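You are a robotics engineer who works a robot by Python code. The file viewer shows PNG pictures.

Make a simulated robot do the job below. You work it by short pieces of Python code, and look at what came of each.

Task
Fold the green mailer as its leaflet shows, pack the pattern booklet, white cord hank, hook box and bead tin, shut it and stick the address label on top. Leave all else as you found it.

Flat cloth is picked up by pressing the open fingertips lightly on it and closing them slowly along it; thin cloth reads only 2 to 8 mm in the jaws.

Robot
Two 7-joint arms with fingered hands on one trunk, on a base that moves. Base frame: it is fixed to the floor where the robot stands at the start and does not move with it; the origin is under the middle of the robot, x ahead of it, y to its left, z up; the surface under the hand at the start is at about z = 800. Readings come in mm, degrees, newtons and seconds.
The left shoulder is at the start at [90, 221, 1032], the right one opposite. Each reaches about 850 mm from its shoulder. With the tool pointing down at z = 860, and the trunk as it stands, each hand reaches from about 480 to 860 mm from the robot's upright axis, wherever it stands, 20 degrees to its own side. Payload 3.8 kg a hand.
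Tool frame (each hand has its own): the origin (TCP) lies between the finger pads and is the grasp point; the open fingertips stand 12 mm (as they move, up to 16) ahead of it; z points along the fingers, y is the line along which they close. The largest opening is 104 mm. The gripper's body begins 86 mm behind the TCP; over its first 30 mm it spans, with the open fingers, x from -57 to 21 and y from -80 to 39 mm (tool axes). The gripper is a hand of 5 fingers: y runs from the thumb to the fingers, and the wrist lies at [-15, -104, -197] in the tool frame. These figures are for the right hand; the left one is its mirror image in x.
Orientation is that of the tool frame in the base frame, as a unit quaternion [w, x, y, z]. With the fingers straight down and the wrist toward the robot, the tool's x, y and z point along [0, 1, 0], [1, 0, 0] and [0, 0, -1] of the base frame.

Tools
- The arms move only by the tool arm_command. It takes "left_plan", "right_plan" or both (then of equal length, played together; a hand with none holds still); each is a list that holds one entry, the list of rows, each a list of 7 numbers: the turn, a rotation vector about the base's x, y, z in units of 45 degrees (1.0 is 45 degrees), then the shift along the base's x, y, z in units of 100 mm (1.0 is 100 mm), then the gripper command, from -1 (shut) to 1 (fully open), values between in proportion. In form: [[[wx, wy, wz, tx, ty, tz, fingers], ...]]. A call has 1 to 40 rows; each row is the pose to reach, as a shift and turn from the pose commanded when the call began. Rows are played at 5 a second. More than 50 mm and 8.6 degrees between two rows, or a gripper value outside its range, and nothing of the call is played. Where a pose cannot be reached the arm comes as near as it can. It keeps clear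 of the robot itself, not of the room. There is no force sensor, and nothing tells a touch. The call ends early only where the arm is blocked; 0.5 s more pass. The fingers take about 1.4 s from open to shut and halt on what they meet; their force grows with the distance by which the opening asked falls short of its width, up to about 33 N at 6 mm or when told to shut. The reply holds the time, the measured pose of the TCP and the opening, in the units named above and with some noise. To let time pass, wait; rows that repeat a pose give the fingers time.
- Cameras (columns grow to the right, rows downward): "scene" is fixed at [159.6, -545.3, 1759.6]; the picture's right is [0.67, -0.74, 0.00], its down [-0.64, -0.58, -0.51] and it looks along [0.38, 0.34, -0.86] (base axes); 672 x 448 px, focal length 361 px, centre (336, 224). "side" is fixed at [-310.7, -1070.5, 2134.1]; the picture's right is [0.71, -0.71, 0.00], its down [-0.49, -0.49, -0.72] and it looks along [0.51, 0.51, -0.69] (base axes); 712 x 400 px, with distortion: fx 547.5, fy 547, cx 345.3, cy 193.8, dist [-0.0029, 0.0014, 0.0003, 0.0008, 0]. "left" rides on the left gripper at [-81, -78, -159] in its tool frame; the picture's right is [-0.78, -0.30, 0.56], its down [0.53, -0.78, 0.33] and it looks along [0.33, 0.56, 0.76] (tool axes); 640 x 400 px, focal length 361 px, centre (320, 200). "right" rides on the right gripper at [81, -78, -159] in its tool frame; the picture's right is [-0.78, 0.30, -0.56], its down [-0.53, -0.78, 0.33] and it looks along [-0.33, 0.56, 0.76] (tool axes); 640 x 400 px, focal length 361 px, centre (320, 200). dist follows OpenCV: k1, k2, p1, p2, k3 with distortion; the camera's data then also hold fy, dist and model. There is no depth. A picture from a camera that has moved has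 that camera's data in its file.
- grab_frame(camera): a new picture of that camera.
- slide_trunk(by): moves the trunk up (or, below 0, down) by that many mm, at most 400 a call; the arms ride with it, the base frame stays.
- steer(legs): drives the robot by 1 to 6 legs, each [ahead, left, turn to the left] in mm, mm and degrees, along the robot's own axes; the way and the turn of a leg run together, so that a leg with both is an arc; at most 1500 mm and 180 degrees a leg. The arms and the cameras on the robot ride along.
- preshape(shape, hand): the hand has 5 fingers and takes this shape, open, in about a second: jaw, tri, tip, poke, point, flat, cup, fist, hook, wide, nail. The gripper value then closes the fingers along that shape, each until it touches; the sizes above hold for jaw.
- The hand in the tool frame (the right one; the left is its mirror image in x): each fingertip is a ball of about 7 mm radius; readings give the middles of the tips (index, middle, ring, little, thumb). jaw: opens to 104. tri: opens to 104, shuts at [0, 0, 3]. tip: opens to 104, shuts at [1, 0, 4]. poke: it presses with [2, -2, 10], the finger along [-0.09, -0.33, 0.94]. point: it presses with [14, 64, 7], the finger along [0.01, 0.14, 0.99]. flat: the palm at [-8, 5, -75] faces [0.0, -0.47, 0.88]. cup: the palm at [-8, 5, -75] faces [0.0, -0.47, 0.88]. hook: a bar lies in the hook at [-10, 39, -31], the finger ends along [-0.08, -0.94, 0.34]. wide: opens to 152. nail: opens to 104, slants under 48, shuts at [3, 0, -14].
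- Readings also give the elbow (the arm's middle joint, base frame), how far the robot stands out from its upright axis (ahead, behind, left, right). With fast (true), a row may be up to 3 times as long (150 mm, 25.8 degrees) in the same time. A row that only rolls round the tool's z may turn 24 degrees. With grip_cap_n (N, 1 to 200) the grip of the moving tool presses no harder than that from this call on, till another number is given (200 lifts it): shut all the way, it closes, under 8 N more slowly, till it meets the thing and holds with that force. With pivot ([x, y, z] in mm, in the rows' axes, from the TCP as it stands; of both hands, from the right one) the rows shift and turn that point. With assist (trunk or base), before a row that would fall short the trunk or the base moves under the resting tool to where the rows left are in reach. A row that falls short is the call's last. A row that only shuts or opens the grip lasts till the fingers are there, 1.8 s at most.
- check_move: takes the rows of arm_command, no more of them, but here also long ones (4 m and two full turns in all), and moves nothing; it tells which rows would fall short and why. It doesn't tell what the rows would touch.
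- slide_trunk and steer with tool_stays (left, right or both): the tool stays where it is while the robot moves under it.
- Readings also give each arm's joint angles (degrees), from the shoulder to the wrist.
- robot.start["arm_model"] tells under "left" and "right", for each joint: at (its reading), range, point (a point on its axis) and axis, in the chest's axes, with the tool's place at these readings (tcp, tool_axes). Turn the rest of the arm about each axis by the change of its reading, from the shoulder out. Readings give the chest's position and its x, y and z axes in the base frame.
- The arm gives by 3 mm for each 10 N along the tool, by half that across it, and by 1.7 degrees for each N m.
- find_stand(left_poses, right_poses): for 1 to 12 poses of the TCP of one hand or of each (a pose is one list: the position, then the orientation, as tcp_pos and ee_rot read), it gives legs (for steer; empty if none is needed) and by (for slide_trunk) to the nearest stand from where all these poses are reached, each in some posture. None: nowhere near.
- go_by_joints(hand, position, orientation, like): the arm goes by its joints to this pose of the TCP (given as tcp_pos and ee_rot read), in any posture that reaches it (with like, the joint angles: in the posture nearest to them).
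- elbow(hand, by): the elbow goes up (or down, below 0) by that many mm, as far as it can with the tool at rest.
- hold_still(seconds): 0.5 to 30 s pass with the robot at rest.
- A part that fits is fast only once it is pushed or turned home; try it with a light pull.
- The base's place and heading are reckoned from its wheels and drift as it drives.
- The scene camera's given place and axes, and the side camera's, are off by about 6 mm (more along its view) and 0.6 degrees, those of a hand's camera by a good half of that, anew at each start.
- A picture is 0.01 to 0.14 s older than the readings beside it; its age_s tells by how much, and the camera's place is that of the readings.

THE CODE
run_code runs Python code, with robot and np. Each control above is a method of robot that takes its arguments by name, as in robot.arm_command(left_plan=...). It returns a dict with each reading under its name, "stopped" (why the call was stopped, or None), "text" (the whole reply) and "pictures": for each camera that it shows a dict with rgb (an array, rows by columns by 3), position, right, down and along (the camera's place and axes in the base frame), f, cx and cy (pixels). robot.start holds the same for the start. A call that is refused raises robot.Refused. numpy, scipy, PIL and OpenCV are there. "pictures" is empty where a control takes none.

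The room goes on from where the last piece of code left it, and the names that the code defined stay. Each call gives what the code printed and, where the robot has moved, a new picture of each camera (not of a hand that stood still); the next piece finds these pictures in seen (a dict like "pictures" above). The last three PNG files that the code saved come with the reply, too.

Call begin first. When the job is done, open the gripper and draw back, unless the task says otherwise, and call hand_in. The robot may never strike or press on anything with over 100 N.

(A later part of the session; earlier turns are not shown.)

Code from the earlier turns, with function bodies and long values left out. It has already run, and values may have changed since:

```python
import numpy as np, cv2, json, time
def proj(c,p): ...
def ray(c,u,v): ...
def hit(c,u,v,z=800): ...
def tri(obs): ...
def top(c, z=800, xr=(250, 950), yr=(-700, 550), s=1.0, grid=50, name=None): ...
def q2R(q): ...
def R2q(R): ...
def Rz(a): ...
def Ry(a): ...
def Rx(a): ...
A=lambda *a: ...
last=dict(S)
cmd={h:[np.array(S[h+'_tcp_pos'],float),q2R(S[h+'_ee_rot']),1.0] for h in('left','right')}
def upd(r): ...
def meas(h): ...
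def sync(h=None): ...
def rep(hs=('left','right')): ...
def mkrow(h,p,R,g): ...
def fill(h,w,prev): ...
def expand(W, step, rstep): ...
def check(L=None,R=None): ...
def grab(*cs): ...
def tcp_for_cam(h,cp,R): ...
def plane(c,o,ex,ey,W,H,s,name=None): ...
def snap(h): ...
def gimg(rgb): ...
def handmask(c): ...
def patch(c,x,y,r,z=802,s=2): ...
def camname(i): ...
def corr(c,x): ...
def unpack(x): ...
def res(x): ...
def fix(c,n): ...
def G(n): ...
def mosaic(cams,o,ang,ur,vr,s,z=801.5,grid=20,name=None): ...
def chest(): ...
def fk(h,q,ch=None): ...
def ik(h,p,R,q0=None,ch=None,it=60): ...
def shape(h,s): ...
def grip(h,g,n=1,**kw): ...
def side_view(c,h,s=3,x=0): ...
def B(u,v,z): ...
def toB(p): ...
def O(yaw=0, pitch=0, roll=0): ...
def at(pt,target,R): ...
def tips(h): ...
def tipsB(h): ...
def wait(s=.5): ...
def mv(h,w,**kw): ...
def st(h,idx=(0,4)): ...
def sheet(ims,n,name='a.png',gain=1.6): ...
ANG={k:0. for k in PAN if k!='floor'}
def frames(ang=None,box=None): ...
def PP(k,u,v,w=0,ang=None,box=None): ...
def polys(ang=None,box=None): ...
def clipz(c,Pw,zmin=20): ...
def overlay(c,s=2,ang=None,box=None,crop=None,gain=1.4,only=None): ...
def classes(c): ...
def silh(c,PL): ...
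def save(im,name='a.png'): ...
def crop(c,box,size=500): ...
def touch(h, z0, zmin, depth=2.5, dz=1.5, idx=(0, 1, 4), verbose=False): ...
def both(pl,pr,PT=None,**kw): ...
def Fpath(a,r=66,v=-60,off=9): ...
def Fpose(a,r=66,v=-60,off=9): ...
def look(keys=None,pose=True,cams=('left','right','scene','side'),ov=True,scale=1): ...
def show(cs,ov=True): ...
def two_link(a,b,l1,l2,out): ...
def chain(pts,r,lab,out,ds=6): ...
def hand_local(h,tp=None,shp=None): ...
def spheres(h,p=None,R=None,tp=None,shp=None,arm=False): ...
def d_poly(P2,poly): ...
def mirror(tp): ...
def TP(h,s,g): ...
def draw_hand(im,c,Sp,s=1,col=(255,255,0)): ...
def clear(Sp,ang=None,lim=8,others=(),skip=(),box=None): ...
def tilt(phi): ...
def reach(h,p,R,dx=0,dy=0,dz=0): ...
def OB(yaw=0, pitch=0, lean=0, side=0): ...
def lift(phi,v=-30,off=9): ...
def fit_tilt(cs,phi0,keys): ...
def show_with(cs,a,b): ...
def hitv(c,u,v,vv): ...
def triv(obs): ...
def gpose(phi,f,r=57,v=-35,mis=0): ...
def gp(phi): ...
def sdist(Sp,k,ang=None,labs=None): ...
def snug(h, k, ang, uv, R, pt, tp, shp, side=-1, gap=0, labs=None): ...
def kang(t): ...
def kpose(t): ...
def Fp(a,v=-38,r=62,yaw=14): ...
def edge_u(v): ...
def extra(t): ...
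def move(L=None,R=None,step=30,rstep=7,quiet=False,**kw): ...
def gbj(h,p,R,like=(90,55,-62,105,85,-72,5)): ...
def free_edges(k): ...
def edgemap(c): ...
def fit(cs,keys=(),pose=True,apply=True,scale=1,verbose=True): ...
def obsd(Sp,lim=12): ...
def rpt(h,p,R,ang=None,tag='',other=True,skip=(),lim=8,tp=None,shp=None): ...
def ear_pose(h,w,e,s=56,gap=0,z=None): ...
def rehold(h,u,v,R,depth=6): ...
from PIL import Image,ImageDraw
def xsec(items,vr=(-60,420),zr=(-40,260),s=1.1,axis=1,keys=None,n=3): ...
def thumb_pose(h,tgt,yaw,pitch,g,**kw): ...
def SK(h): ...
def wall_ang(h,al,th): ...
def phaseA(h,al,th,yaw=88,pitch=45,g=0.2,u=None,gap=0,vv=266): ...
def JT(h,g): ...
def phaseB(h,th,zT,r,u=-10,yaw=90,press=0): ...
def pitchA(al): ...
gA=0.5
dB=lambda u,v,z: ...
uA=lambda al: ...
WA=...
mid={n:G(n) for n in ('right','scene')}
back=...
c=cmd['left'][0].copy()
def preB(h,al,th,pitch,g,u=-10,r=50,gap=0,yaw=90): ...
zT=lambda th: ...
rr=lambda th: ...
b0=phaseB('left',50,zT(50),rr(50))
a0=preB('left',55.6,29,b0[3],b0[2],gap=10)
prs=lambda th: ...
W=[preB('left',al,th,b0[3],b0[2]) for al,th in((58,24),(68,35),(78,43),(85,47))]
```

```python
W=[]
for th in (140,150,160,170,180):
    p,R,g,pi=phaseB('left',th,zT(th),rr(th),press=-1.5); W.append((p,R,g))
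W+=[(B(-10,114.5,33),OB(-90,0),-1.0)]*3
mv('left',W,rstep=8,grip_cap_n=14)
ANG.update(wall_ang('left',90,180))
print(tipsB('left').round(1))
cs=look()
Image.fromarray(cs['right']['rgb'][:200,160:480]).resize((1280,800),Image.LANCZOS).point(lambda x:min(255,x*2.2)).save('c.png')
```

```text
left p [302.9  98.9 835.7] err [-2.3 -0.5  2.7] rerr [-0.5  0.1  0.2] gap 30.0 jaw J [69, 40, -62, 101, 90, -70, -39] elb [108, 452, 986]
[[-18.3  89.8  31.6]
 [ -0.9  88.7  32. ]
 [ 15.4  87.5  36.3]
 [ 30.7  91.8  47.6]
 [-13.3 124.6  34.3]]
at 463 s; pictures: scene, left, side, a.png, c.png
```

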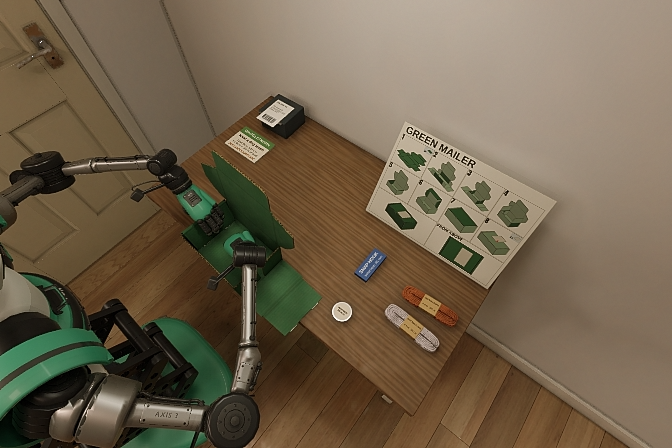

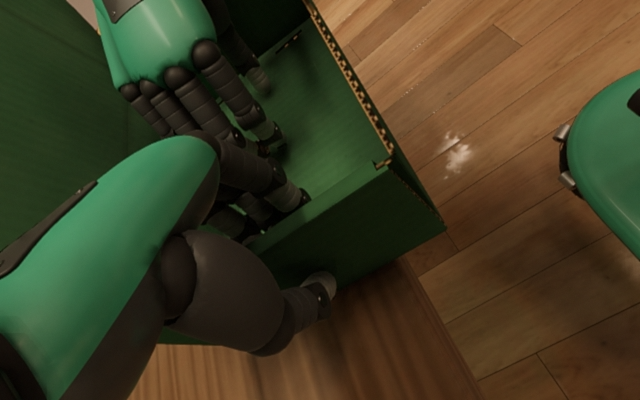

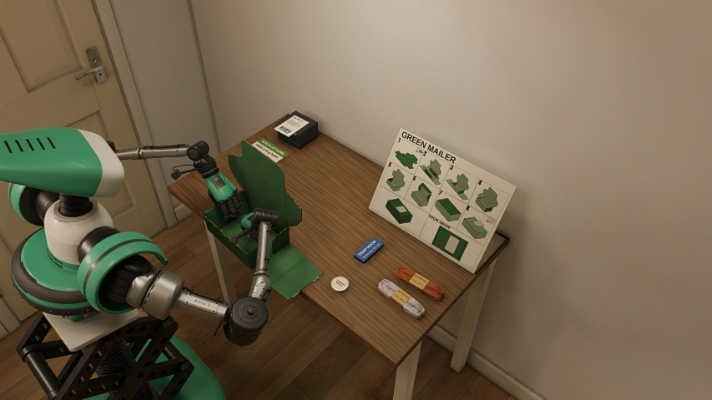

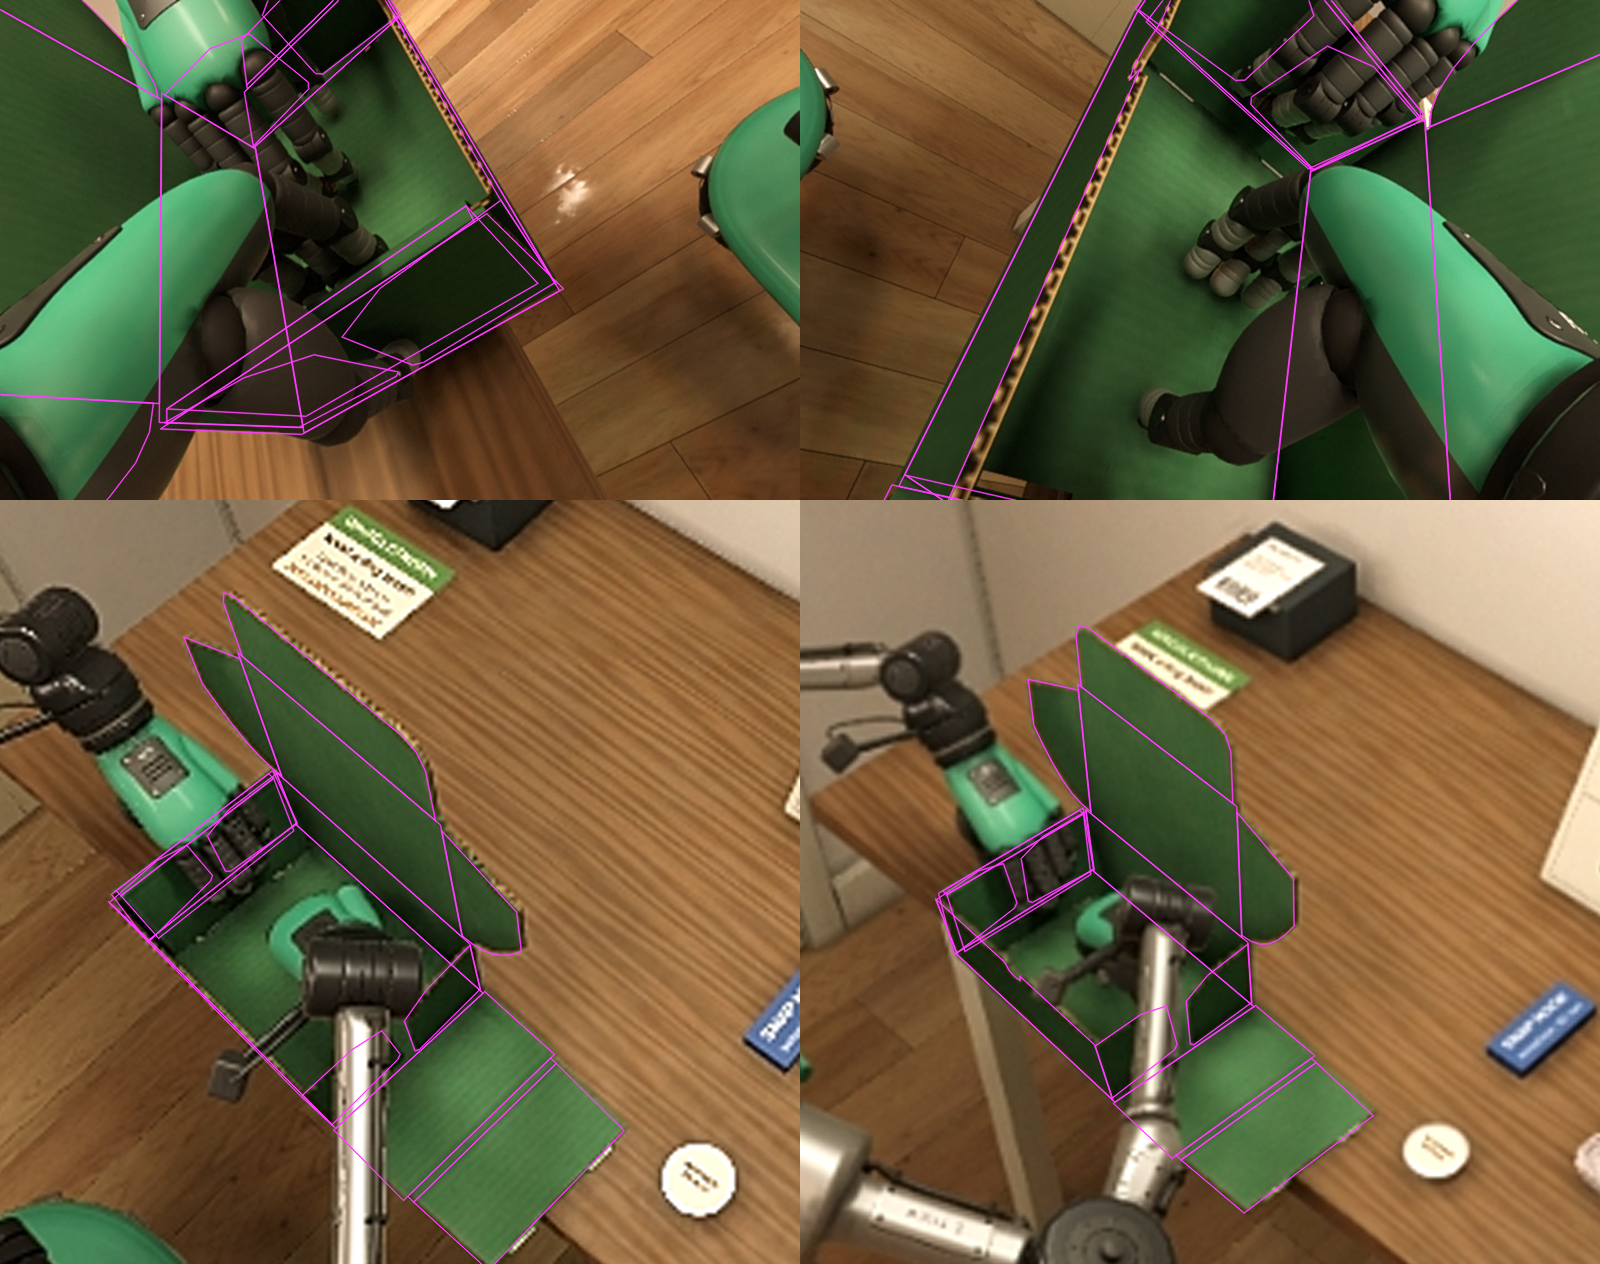

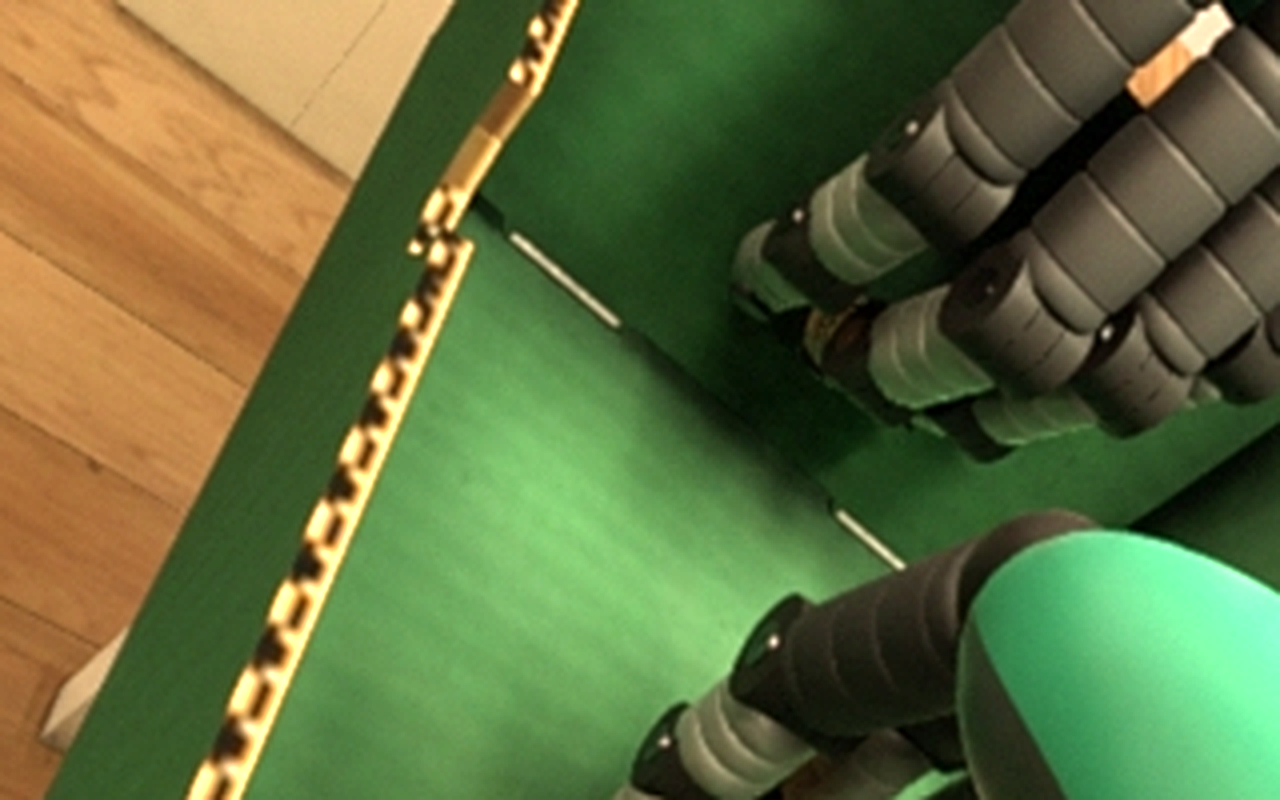

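```python
mv('left',[(None,None,-1.0)]*3,grip_cap_n=14)
print(tipsB('left').round(1))
if last['left_gripper_opening' if 'left_gripper_opening' in last else [k for k in last if k.startswith('left') and ('gap' in k or 'open' in k)][0]]>14:
    mv('left',[(None,None,-1.0)]*5,grip_cap_n=30)
    print(tipsB('left').round(1))
print([k for k in last if k.startswith('left')])
cs=look()
Image.fromarray(cs['right']['rgb'][:200,160:480]).resize((1280,800),Image.LANCZOS).point(lambda x:min(255,x*2.2)).save('c.png')
```

```text
left p [302.7  99.1 835.8] err [-2.5 -0.3  2.8] rerr [-0.5  0.1  0.1] gap 27.3 jaw J [69, 40, -62, 101, 90, -70, -39] elb [108, 452, 986]
[[-18.5  90.   31.7]
 [ -1.1  88.9  32.1]
 [ 15.2  90.5  36.3]
 [ 30.5  93.7  48.1]
 [-13.5 124.8  34.4]]
left p [304.1 100.7 835.1] err [-1.1  1.3  2.1] rerr [-0.3 -0.2 -0. ] gap 23.3 jaw J [69, 40, -62, 101, 90, -70, -40] elb [106, 451, 988]
[[-16.8  95.   30.8]
 [ -0.4  94.4  32.2]
 [ 16.3  93.8  34.8]
 [ 31.9  96.9  47.4]
 [-11.7 124.3  35. ]]
['left_tcp_pos', 'left_ee_rot', 'left_finger_gap', 'left_shape', 'left_fingertips', 'left_joint angles', 'left_elbow', "left joints allow a turn about the tool's z of", 'left hand out of reach, approached as far as the arm can']
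at 466 s; pictures: scene, left, side, a.png, c.png
```

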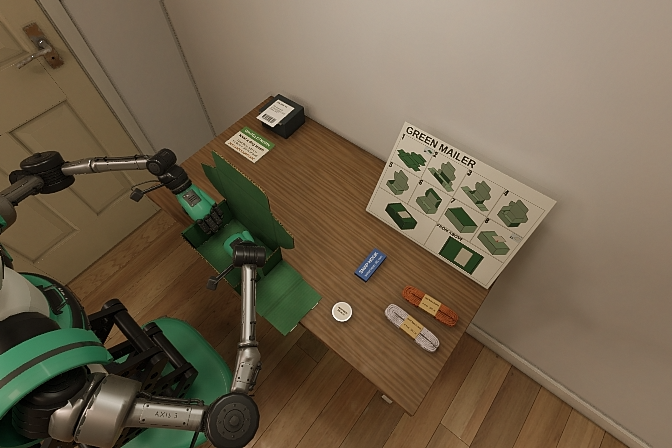

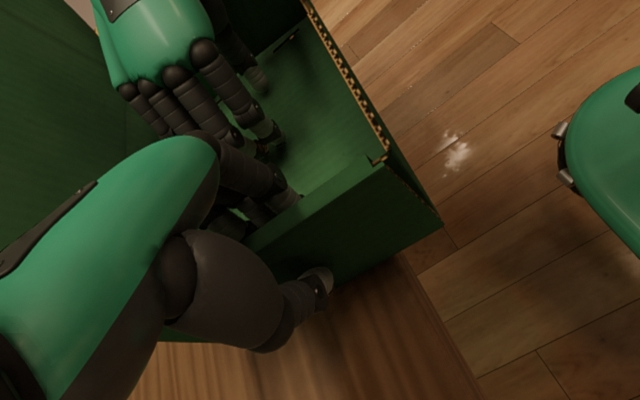

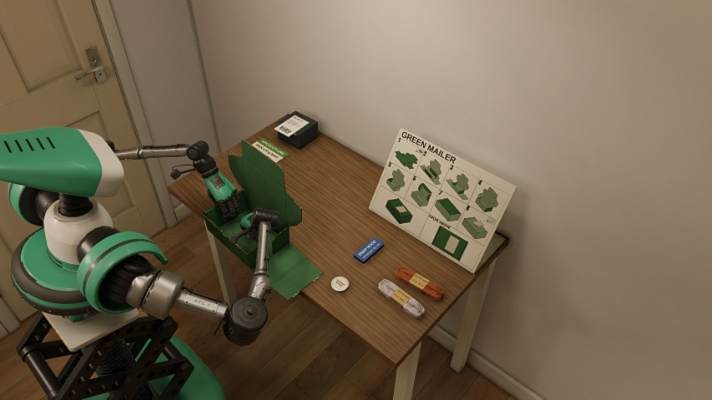

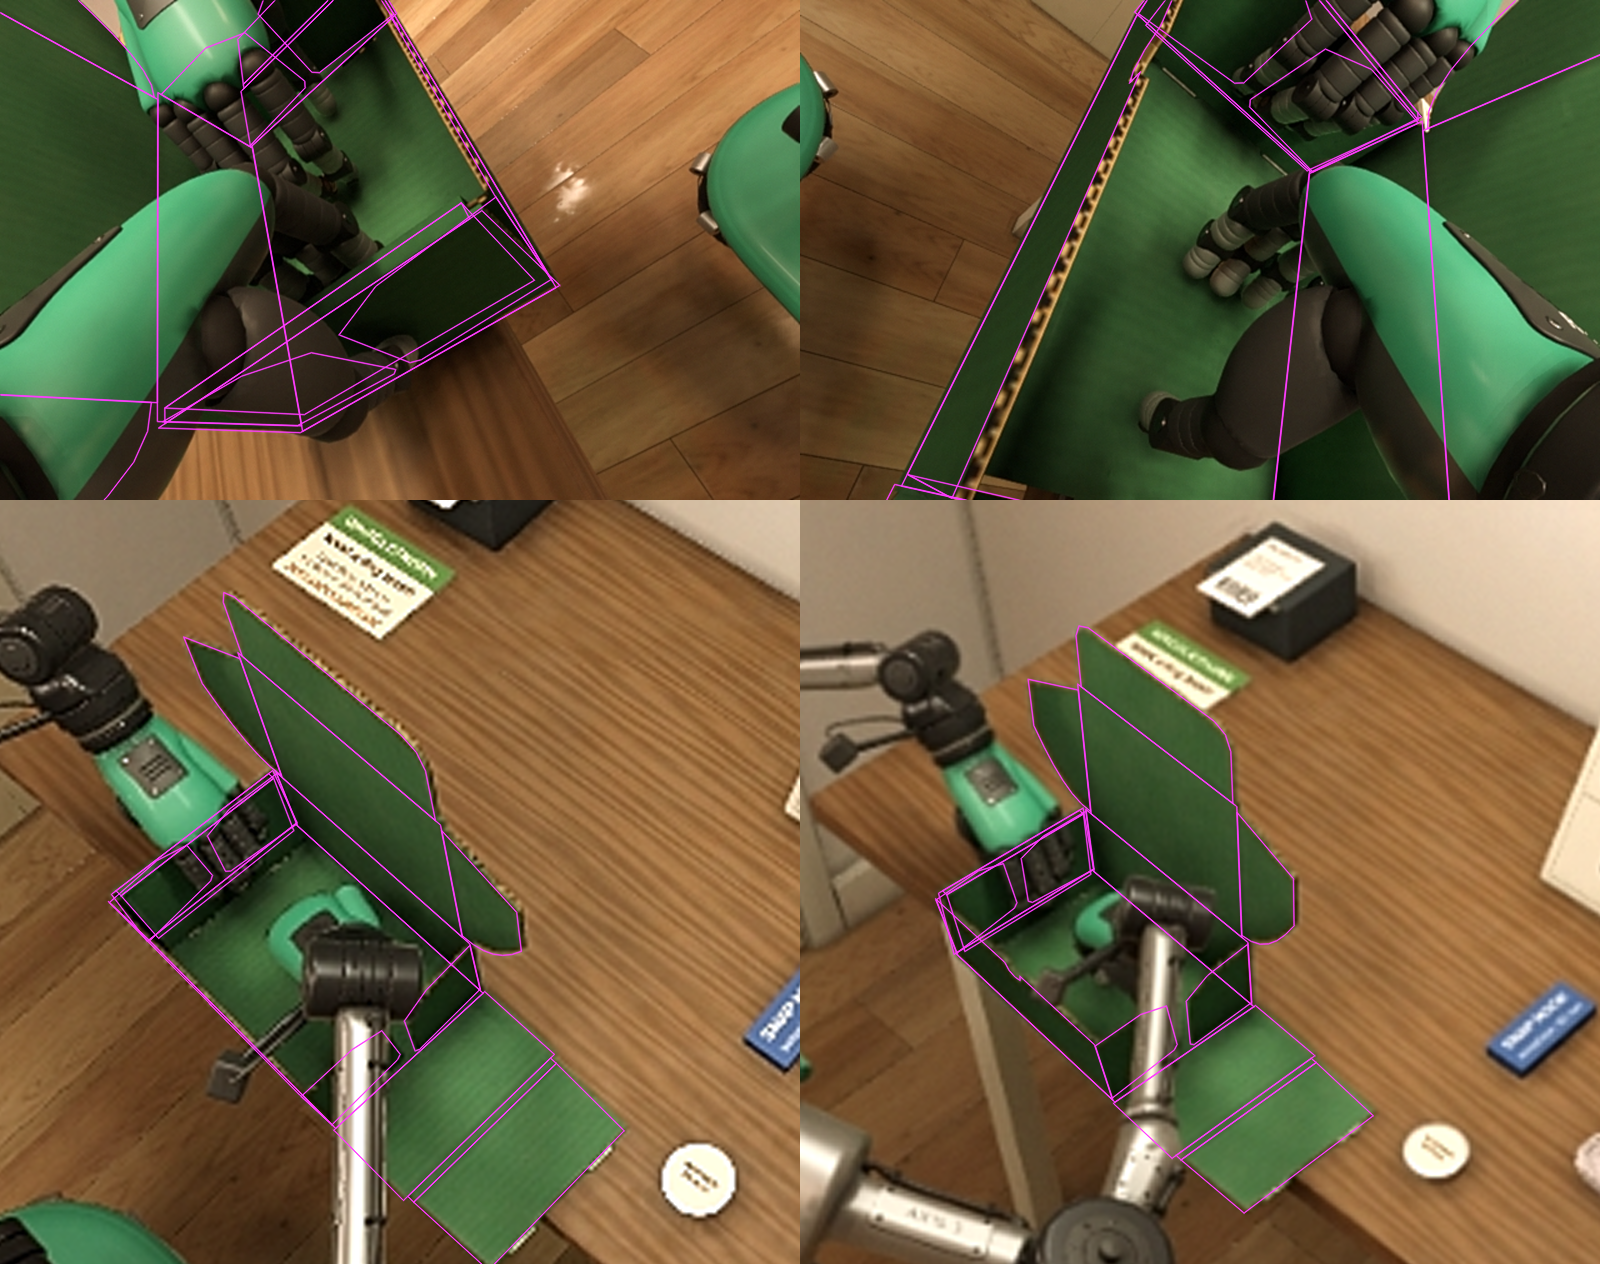

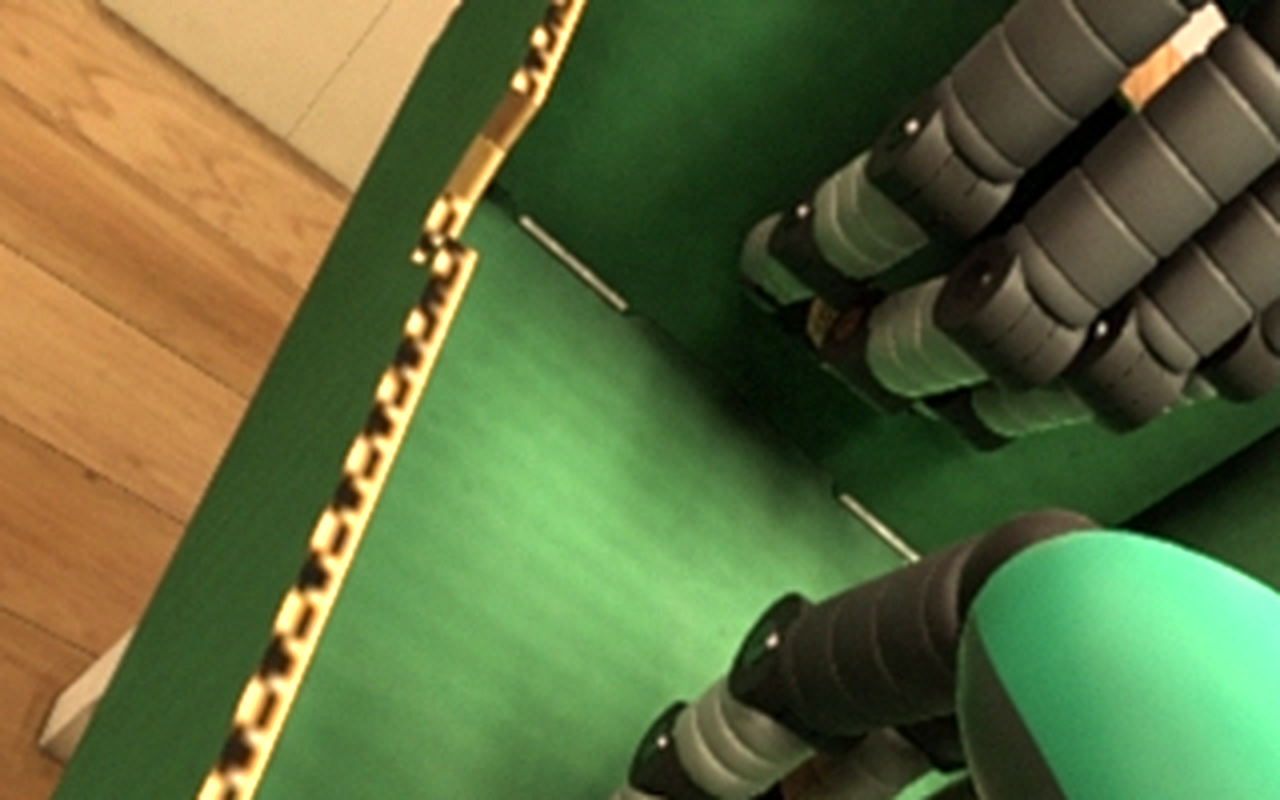

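```python
def zoomR(cs,n='right',box=(160,0,480,200),name='c.png',g=2.2,s=4):
    x0,y0,x1,y1=box
    Image.fromarray(cs[n]['rgb'][y0:y1,x0:x1]).resize(((x1-x0)*s,(y1-y0)*s),Image.LANCZOS).point(lambda x:min(255,x*g)).save(name)
for pi,dv in((3,1.5),(6,3),(9,4)):
    R=OB(-90,pi)
    mv('left',[(at(A(0,0,3),B(-10,114.5+dv,31),R),R,-1.0)]*2,grip_cap_n=200)
    print(tipsB('left').round(1)[[0,1,4]].tolist())
    if last['left_finger_gap']<12: break
cs=look(); zoomR(cs)
```

```text
left p [303.6 101.7 833.6] err [-1.6  0.7 -0.4] rerr [ 0.1 -0.  -0. ] gap 13.9 jaw J [68, 41, -62, 101, 93, -68, -42] elb [102, 461, 991]
[[-17.9, 103.1, 31.0], [-0.6, 101.7, 31.0], [-12.4, 120.6, 33.8]]
left p [303.3 102.9 833.8] err [-1.9  0.2 -0.2] rerr [ 0.5 -0.2 -0. ] gap 13.8 jaw J [66, 42, -61, 101, 95, -66, -44] elb [93, 466, 985]
[[-18.2, 104.1, 31.8], [-0.1, 103.2, 32.1], [-13.1, 121.5, 34.5]]
left p [303.6 106.  833. ] err [-1.6  2.2 -1. ] rerr [ 0.3 -0.1 -0.3] gap 13.3 jaw J [64, 43, -59, 101, 97, -64, -48] elb [88, 471, 983]
[[-18.0, 105.9, 31.9], [0.0, 106.1, 32.2], [-12.9, 124.6, 33.5]]
at 469 s; pictures: scene, left, side, a.png, c.png
```

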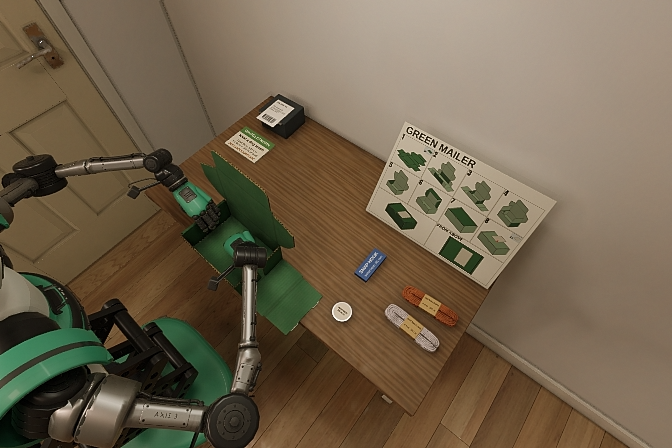

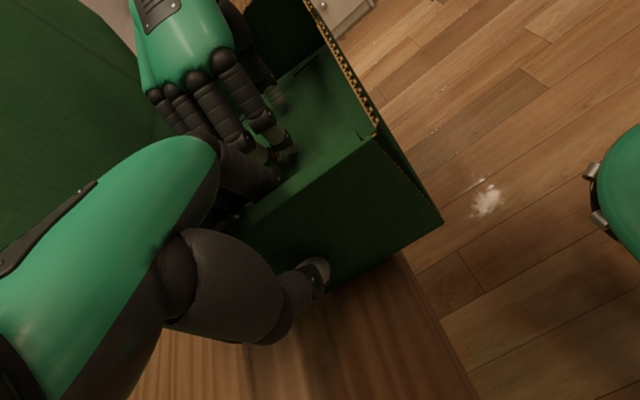

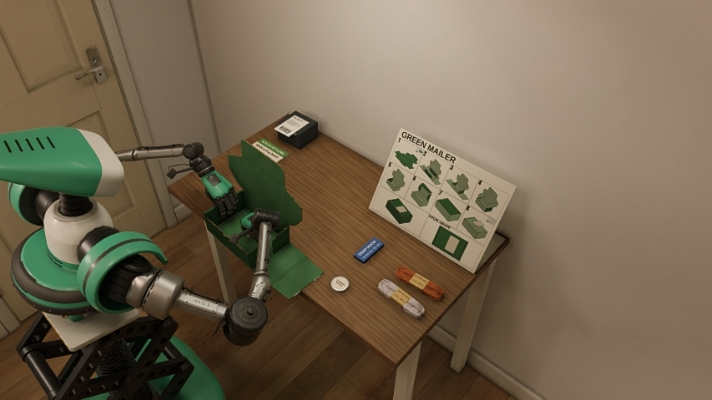

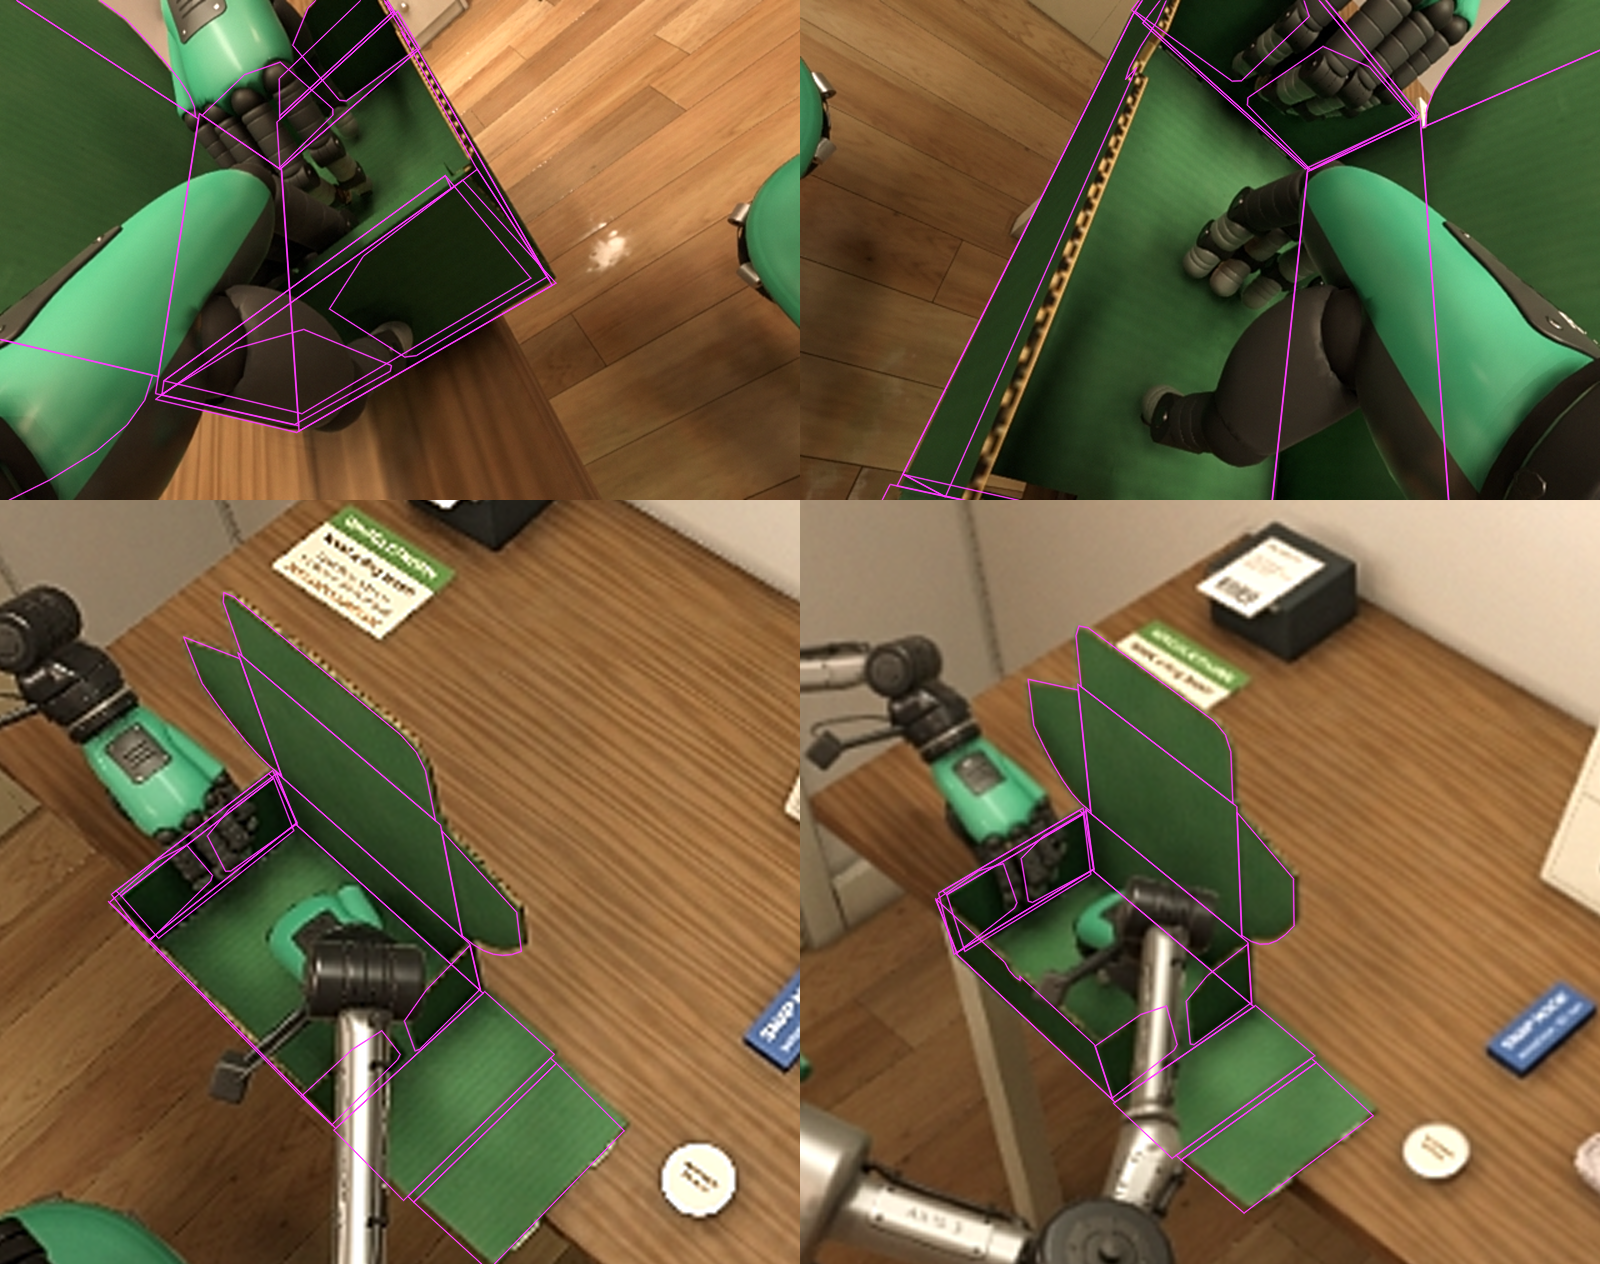

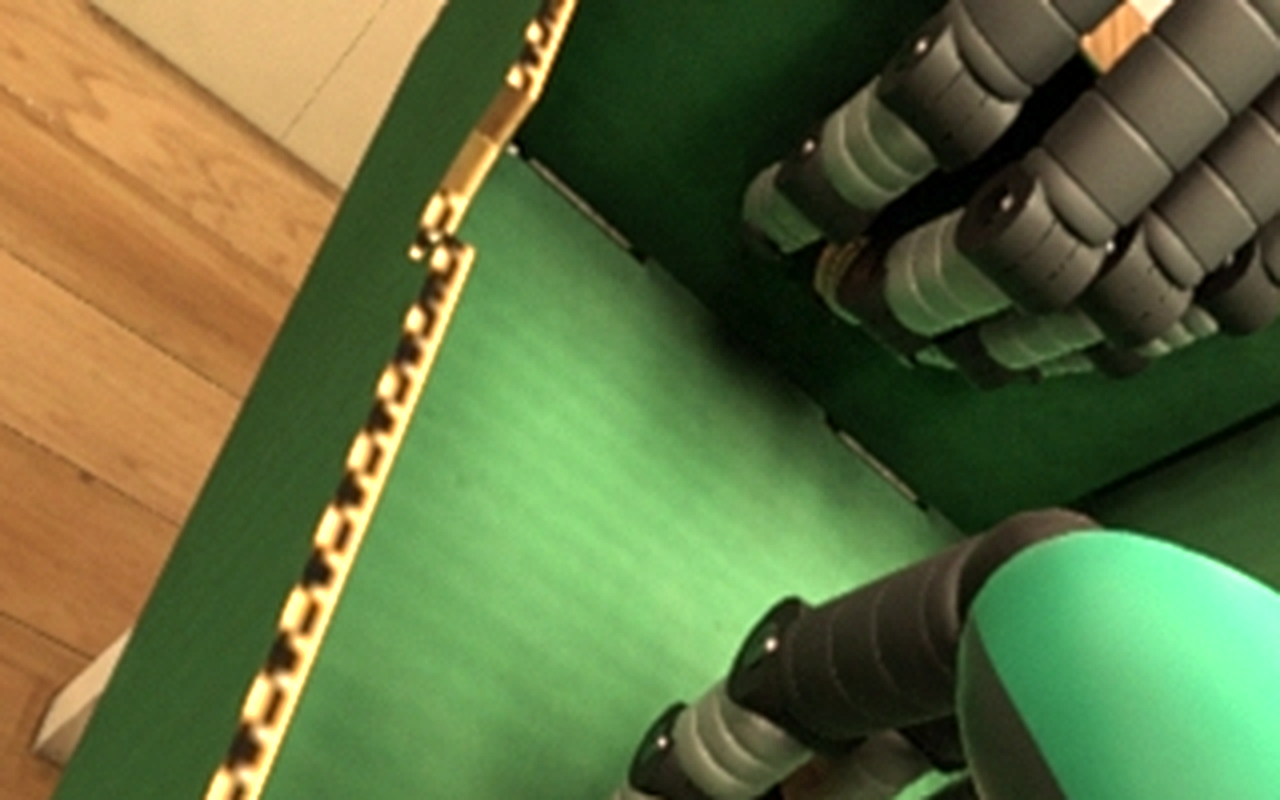

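```python
R=OB(-90,2)
mv('left',[(at(A(0,0,3),B(-10,115.5,30),R),R,-1.0)]*2)
mv('left',[(None,None,-0.4)]*3)
print(tipsB('left').round(1)[[0,1,4]].tolist())
wait(1.0)
cs=look(['F','K','oL','eFR','eKR']); zoomR(cs)
```

```text
left p [303.7 103.8 834.2] err [-1.5  3.3  1.2] rerr [ 0.1 -0.   0.1] gap 13.1 jaw J [68, 41, -62, 101, 92, -68, -41] elb [103, 457, 991]
left p [303.4 102.  833.9] err [-1.8  1.5  0.9] rerr [ 0.1 -0.1  0.1] gap 29.3 jaw J [68, 41, -62, 101, 92, -68, -41] elb [100, 458, 989]
[[-17.8, 93.9, 30.6], [-0.3, 94.6, 30.9], [-11.9, 140.9, 29.6]]
fit o [313.3 -15.3 800. ] a -0.59 {'F': 86.1, 'K': 87.8, 'oL': 99.2, 'eFR': 105.4, 'eKR': 83.0}
at 472 s; pictures: scene, left, side, a.png, c.png
```

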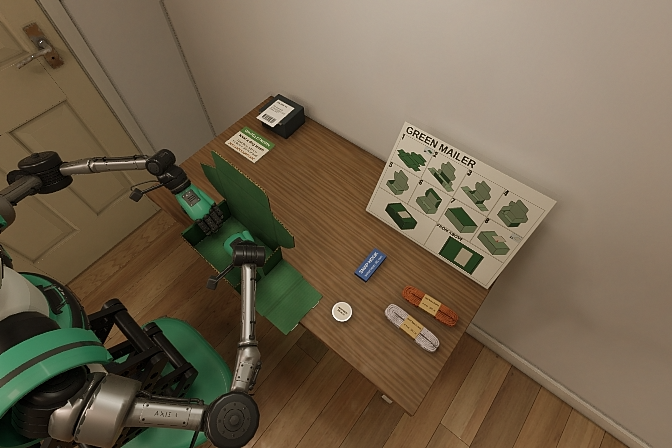

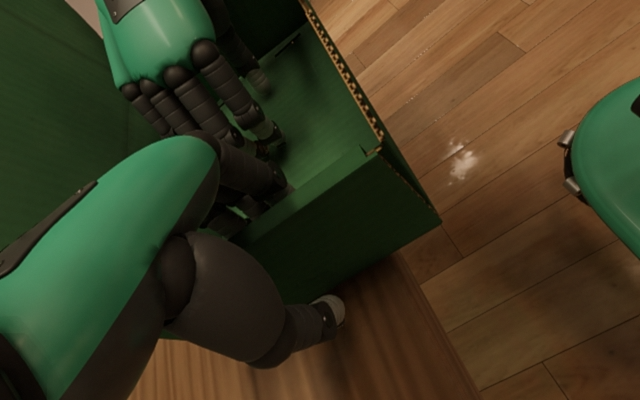

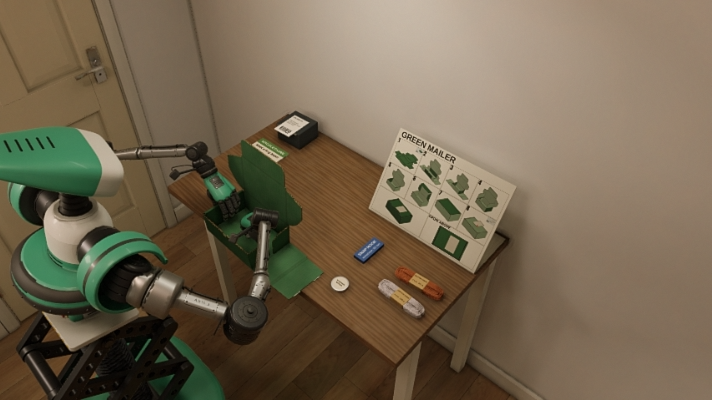

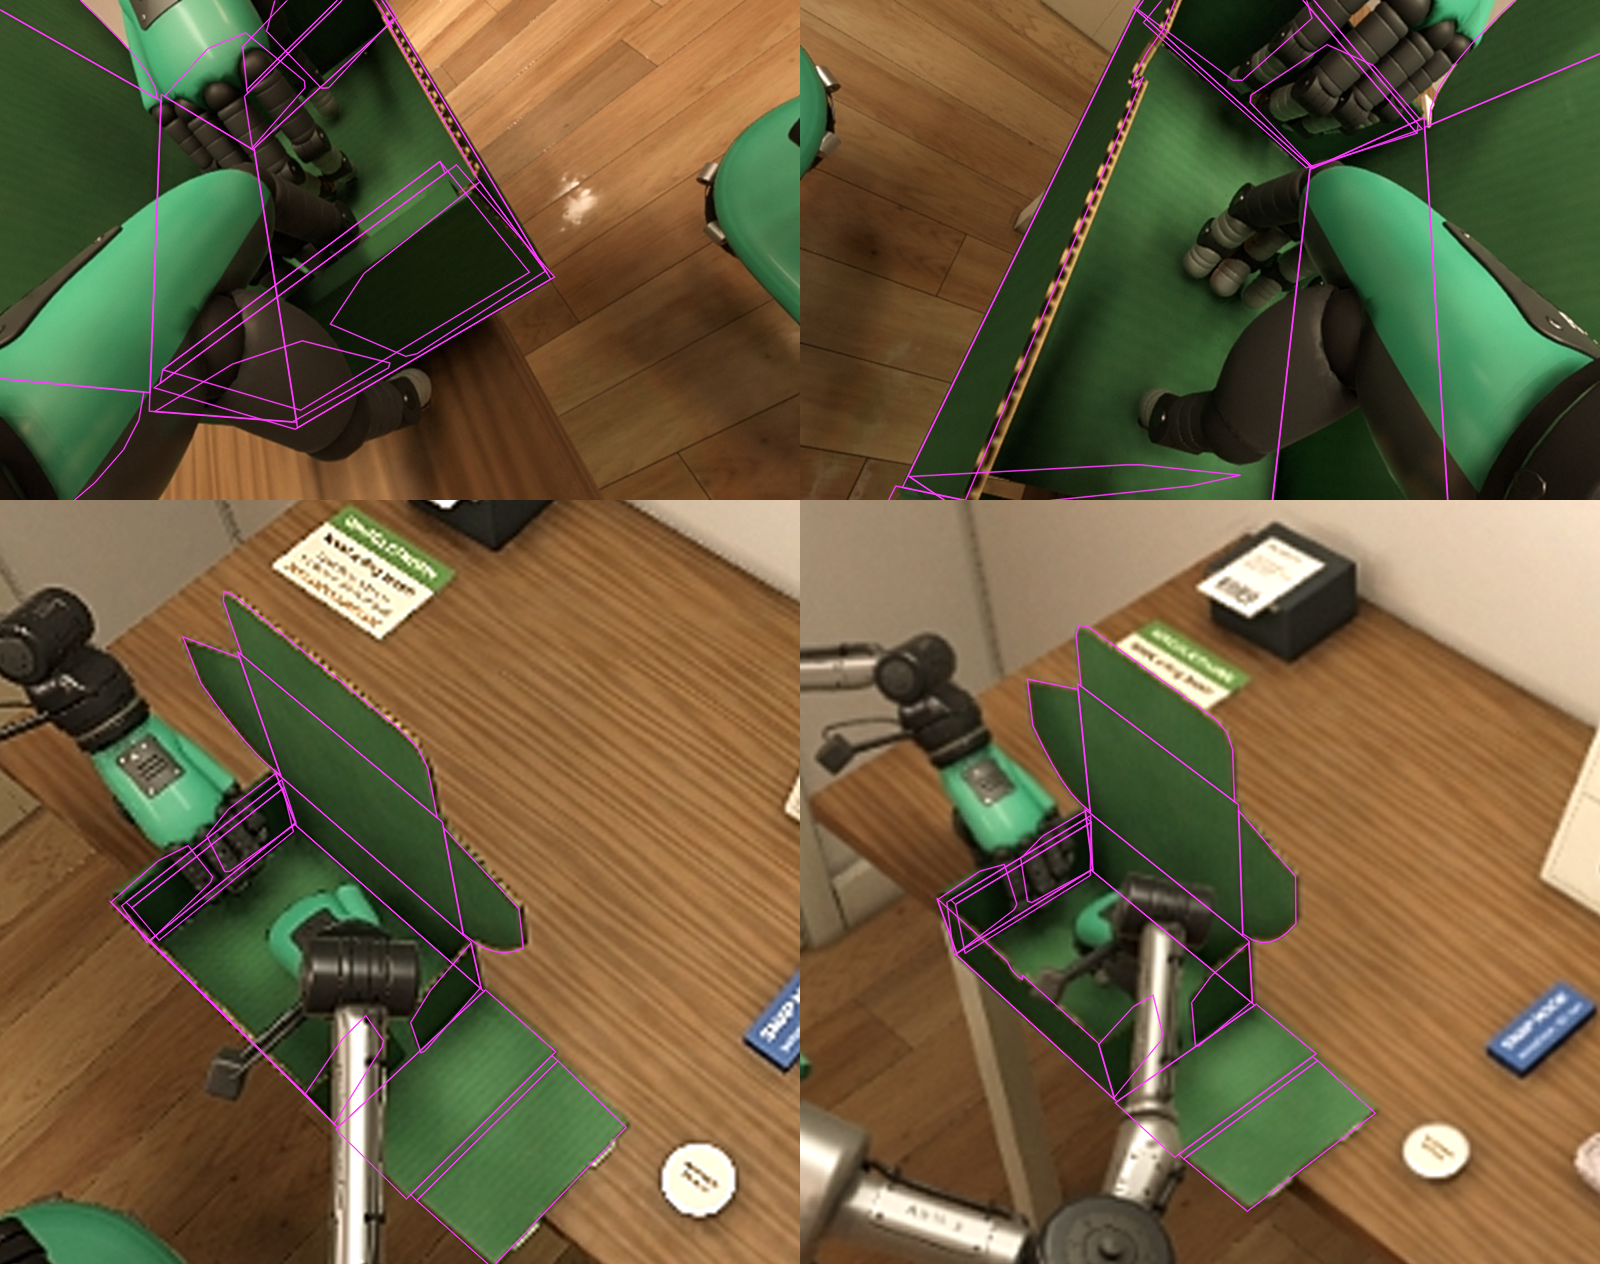

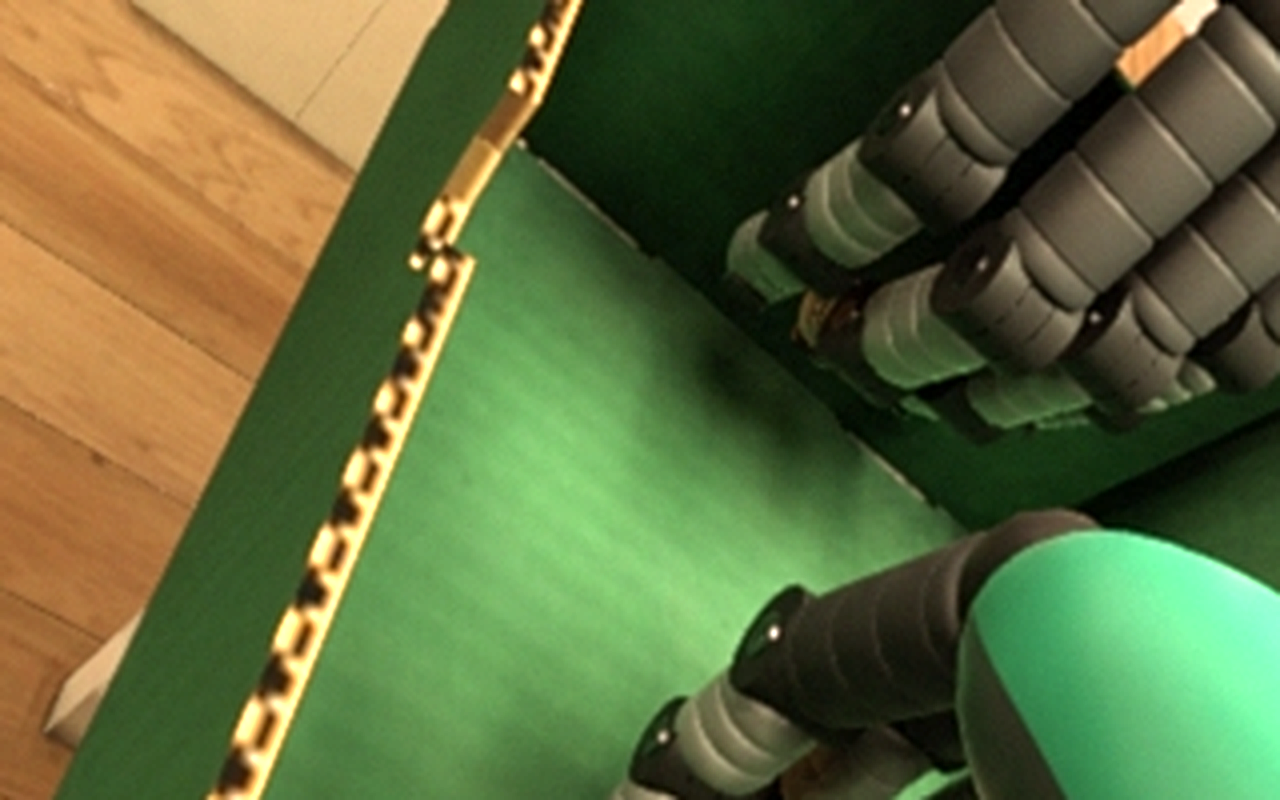

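```python
ANG.update({'oL':90,'eFR':90,'eKR':87,'eFL':90,'eKL':90})
cl=cmd['left'][0].copy(); cr=cmd['right'][0].copy()
mv('left',[(cl+dB(0,0,100),OB(-88,0),-0.3),(B(-5,170,150),OB(-84,0,-6),0.0)])
mv('right',[(cr+[0,0,20],),(cr+[0,0,130],),(B(-20,-280,160),OB(86,30),0.5)])
r=upd(robot.steer(legs=[[0,-150,0]],tool_stays='both')); print(extra(r['text']),r['stopped']); sync(); rep()
cs=look(['F','K','eFR','eKR'])
for v in(35,42): rpt('left',B(0,v,12),OB(-84,0,-6),wall_ang('right',90,100),tag=str(v),lim=25,skip=('floor',))
```

```text
left p [309.2 156.4 949.4] err [-0.9  1.6 -0.6] rerr [-0.1 -0.2  0.1] gap 50.0 jaw J [76, 51, -54, 111, 95, -75, -32] elb [86, 499, 1039]
right p [ 289.8 -295.   960.8] err [-0.6  0.   0.8] rerr [ 0.4 -0.2 -0.4] gap 78.1 jaw J [52, 77, -35, 79, 146, -90, -86] elb [-40, -436, 1060]
[] None
left p [312.2 151.2 950.3] err [0. 0. 0.] rerr [0. 0. 0.] gap 50.4 jaw J [69, 70, -46, 106, 110, -78, -54] elb [13, 403, 1058]
right p [ 290.2 -299.5  961.3] err [0. 0. 0.] rerr [0. 0. 0.] gap 78.1 jaw J [53, 73, -38, 102, 140, -69, -72] elb [-27, -584, 1045]
fit o [315.1 -17.  800. ] a -0.42 {'F': 86.0, 'K': 88.3, 'eFR': 89.8, 'eKR': 87.8}
35 ok[71, 55, -70, 107, 92, -57, -43] little-K+:25 index-iR+:24 middle-iR+:16 ring-iR+:17 index-table:-0 
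42 ok[70, 56, -69, 107, 93, -57, -44] little-K+:25 thumb-eFL+:24 thumb-sL-:20 thumb-iL-:20 middle-iR+:22 ring-iR+:24 index-table:-0
at 481 s; pictures: scene, right, left, side, a.png
```

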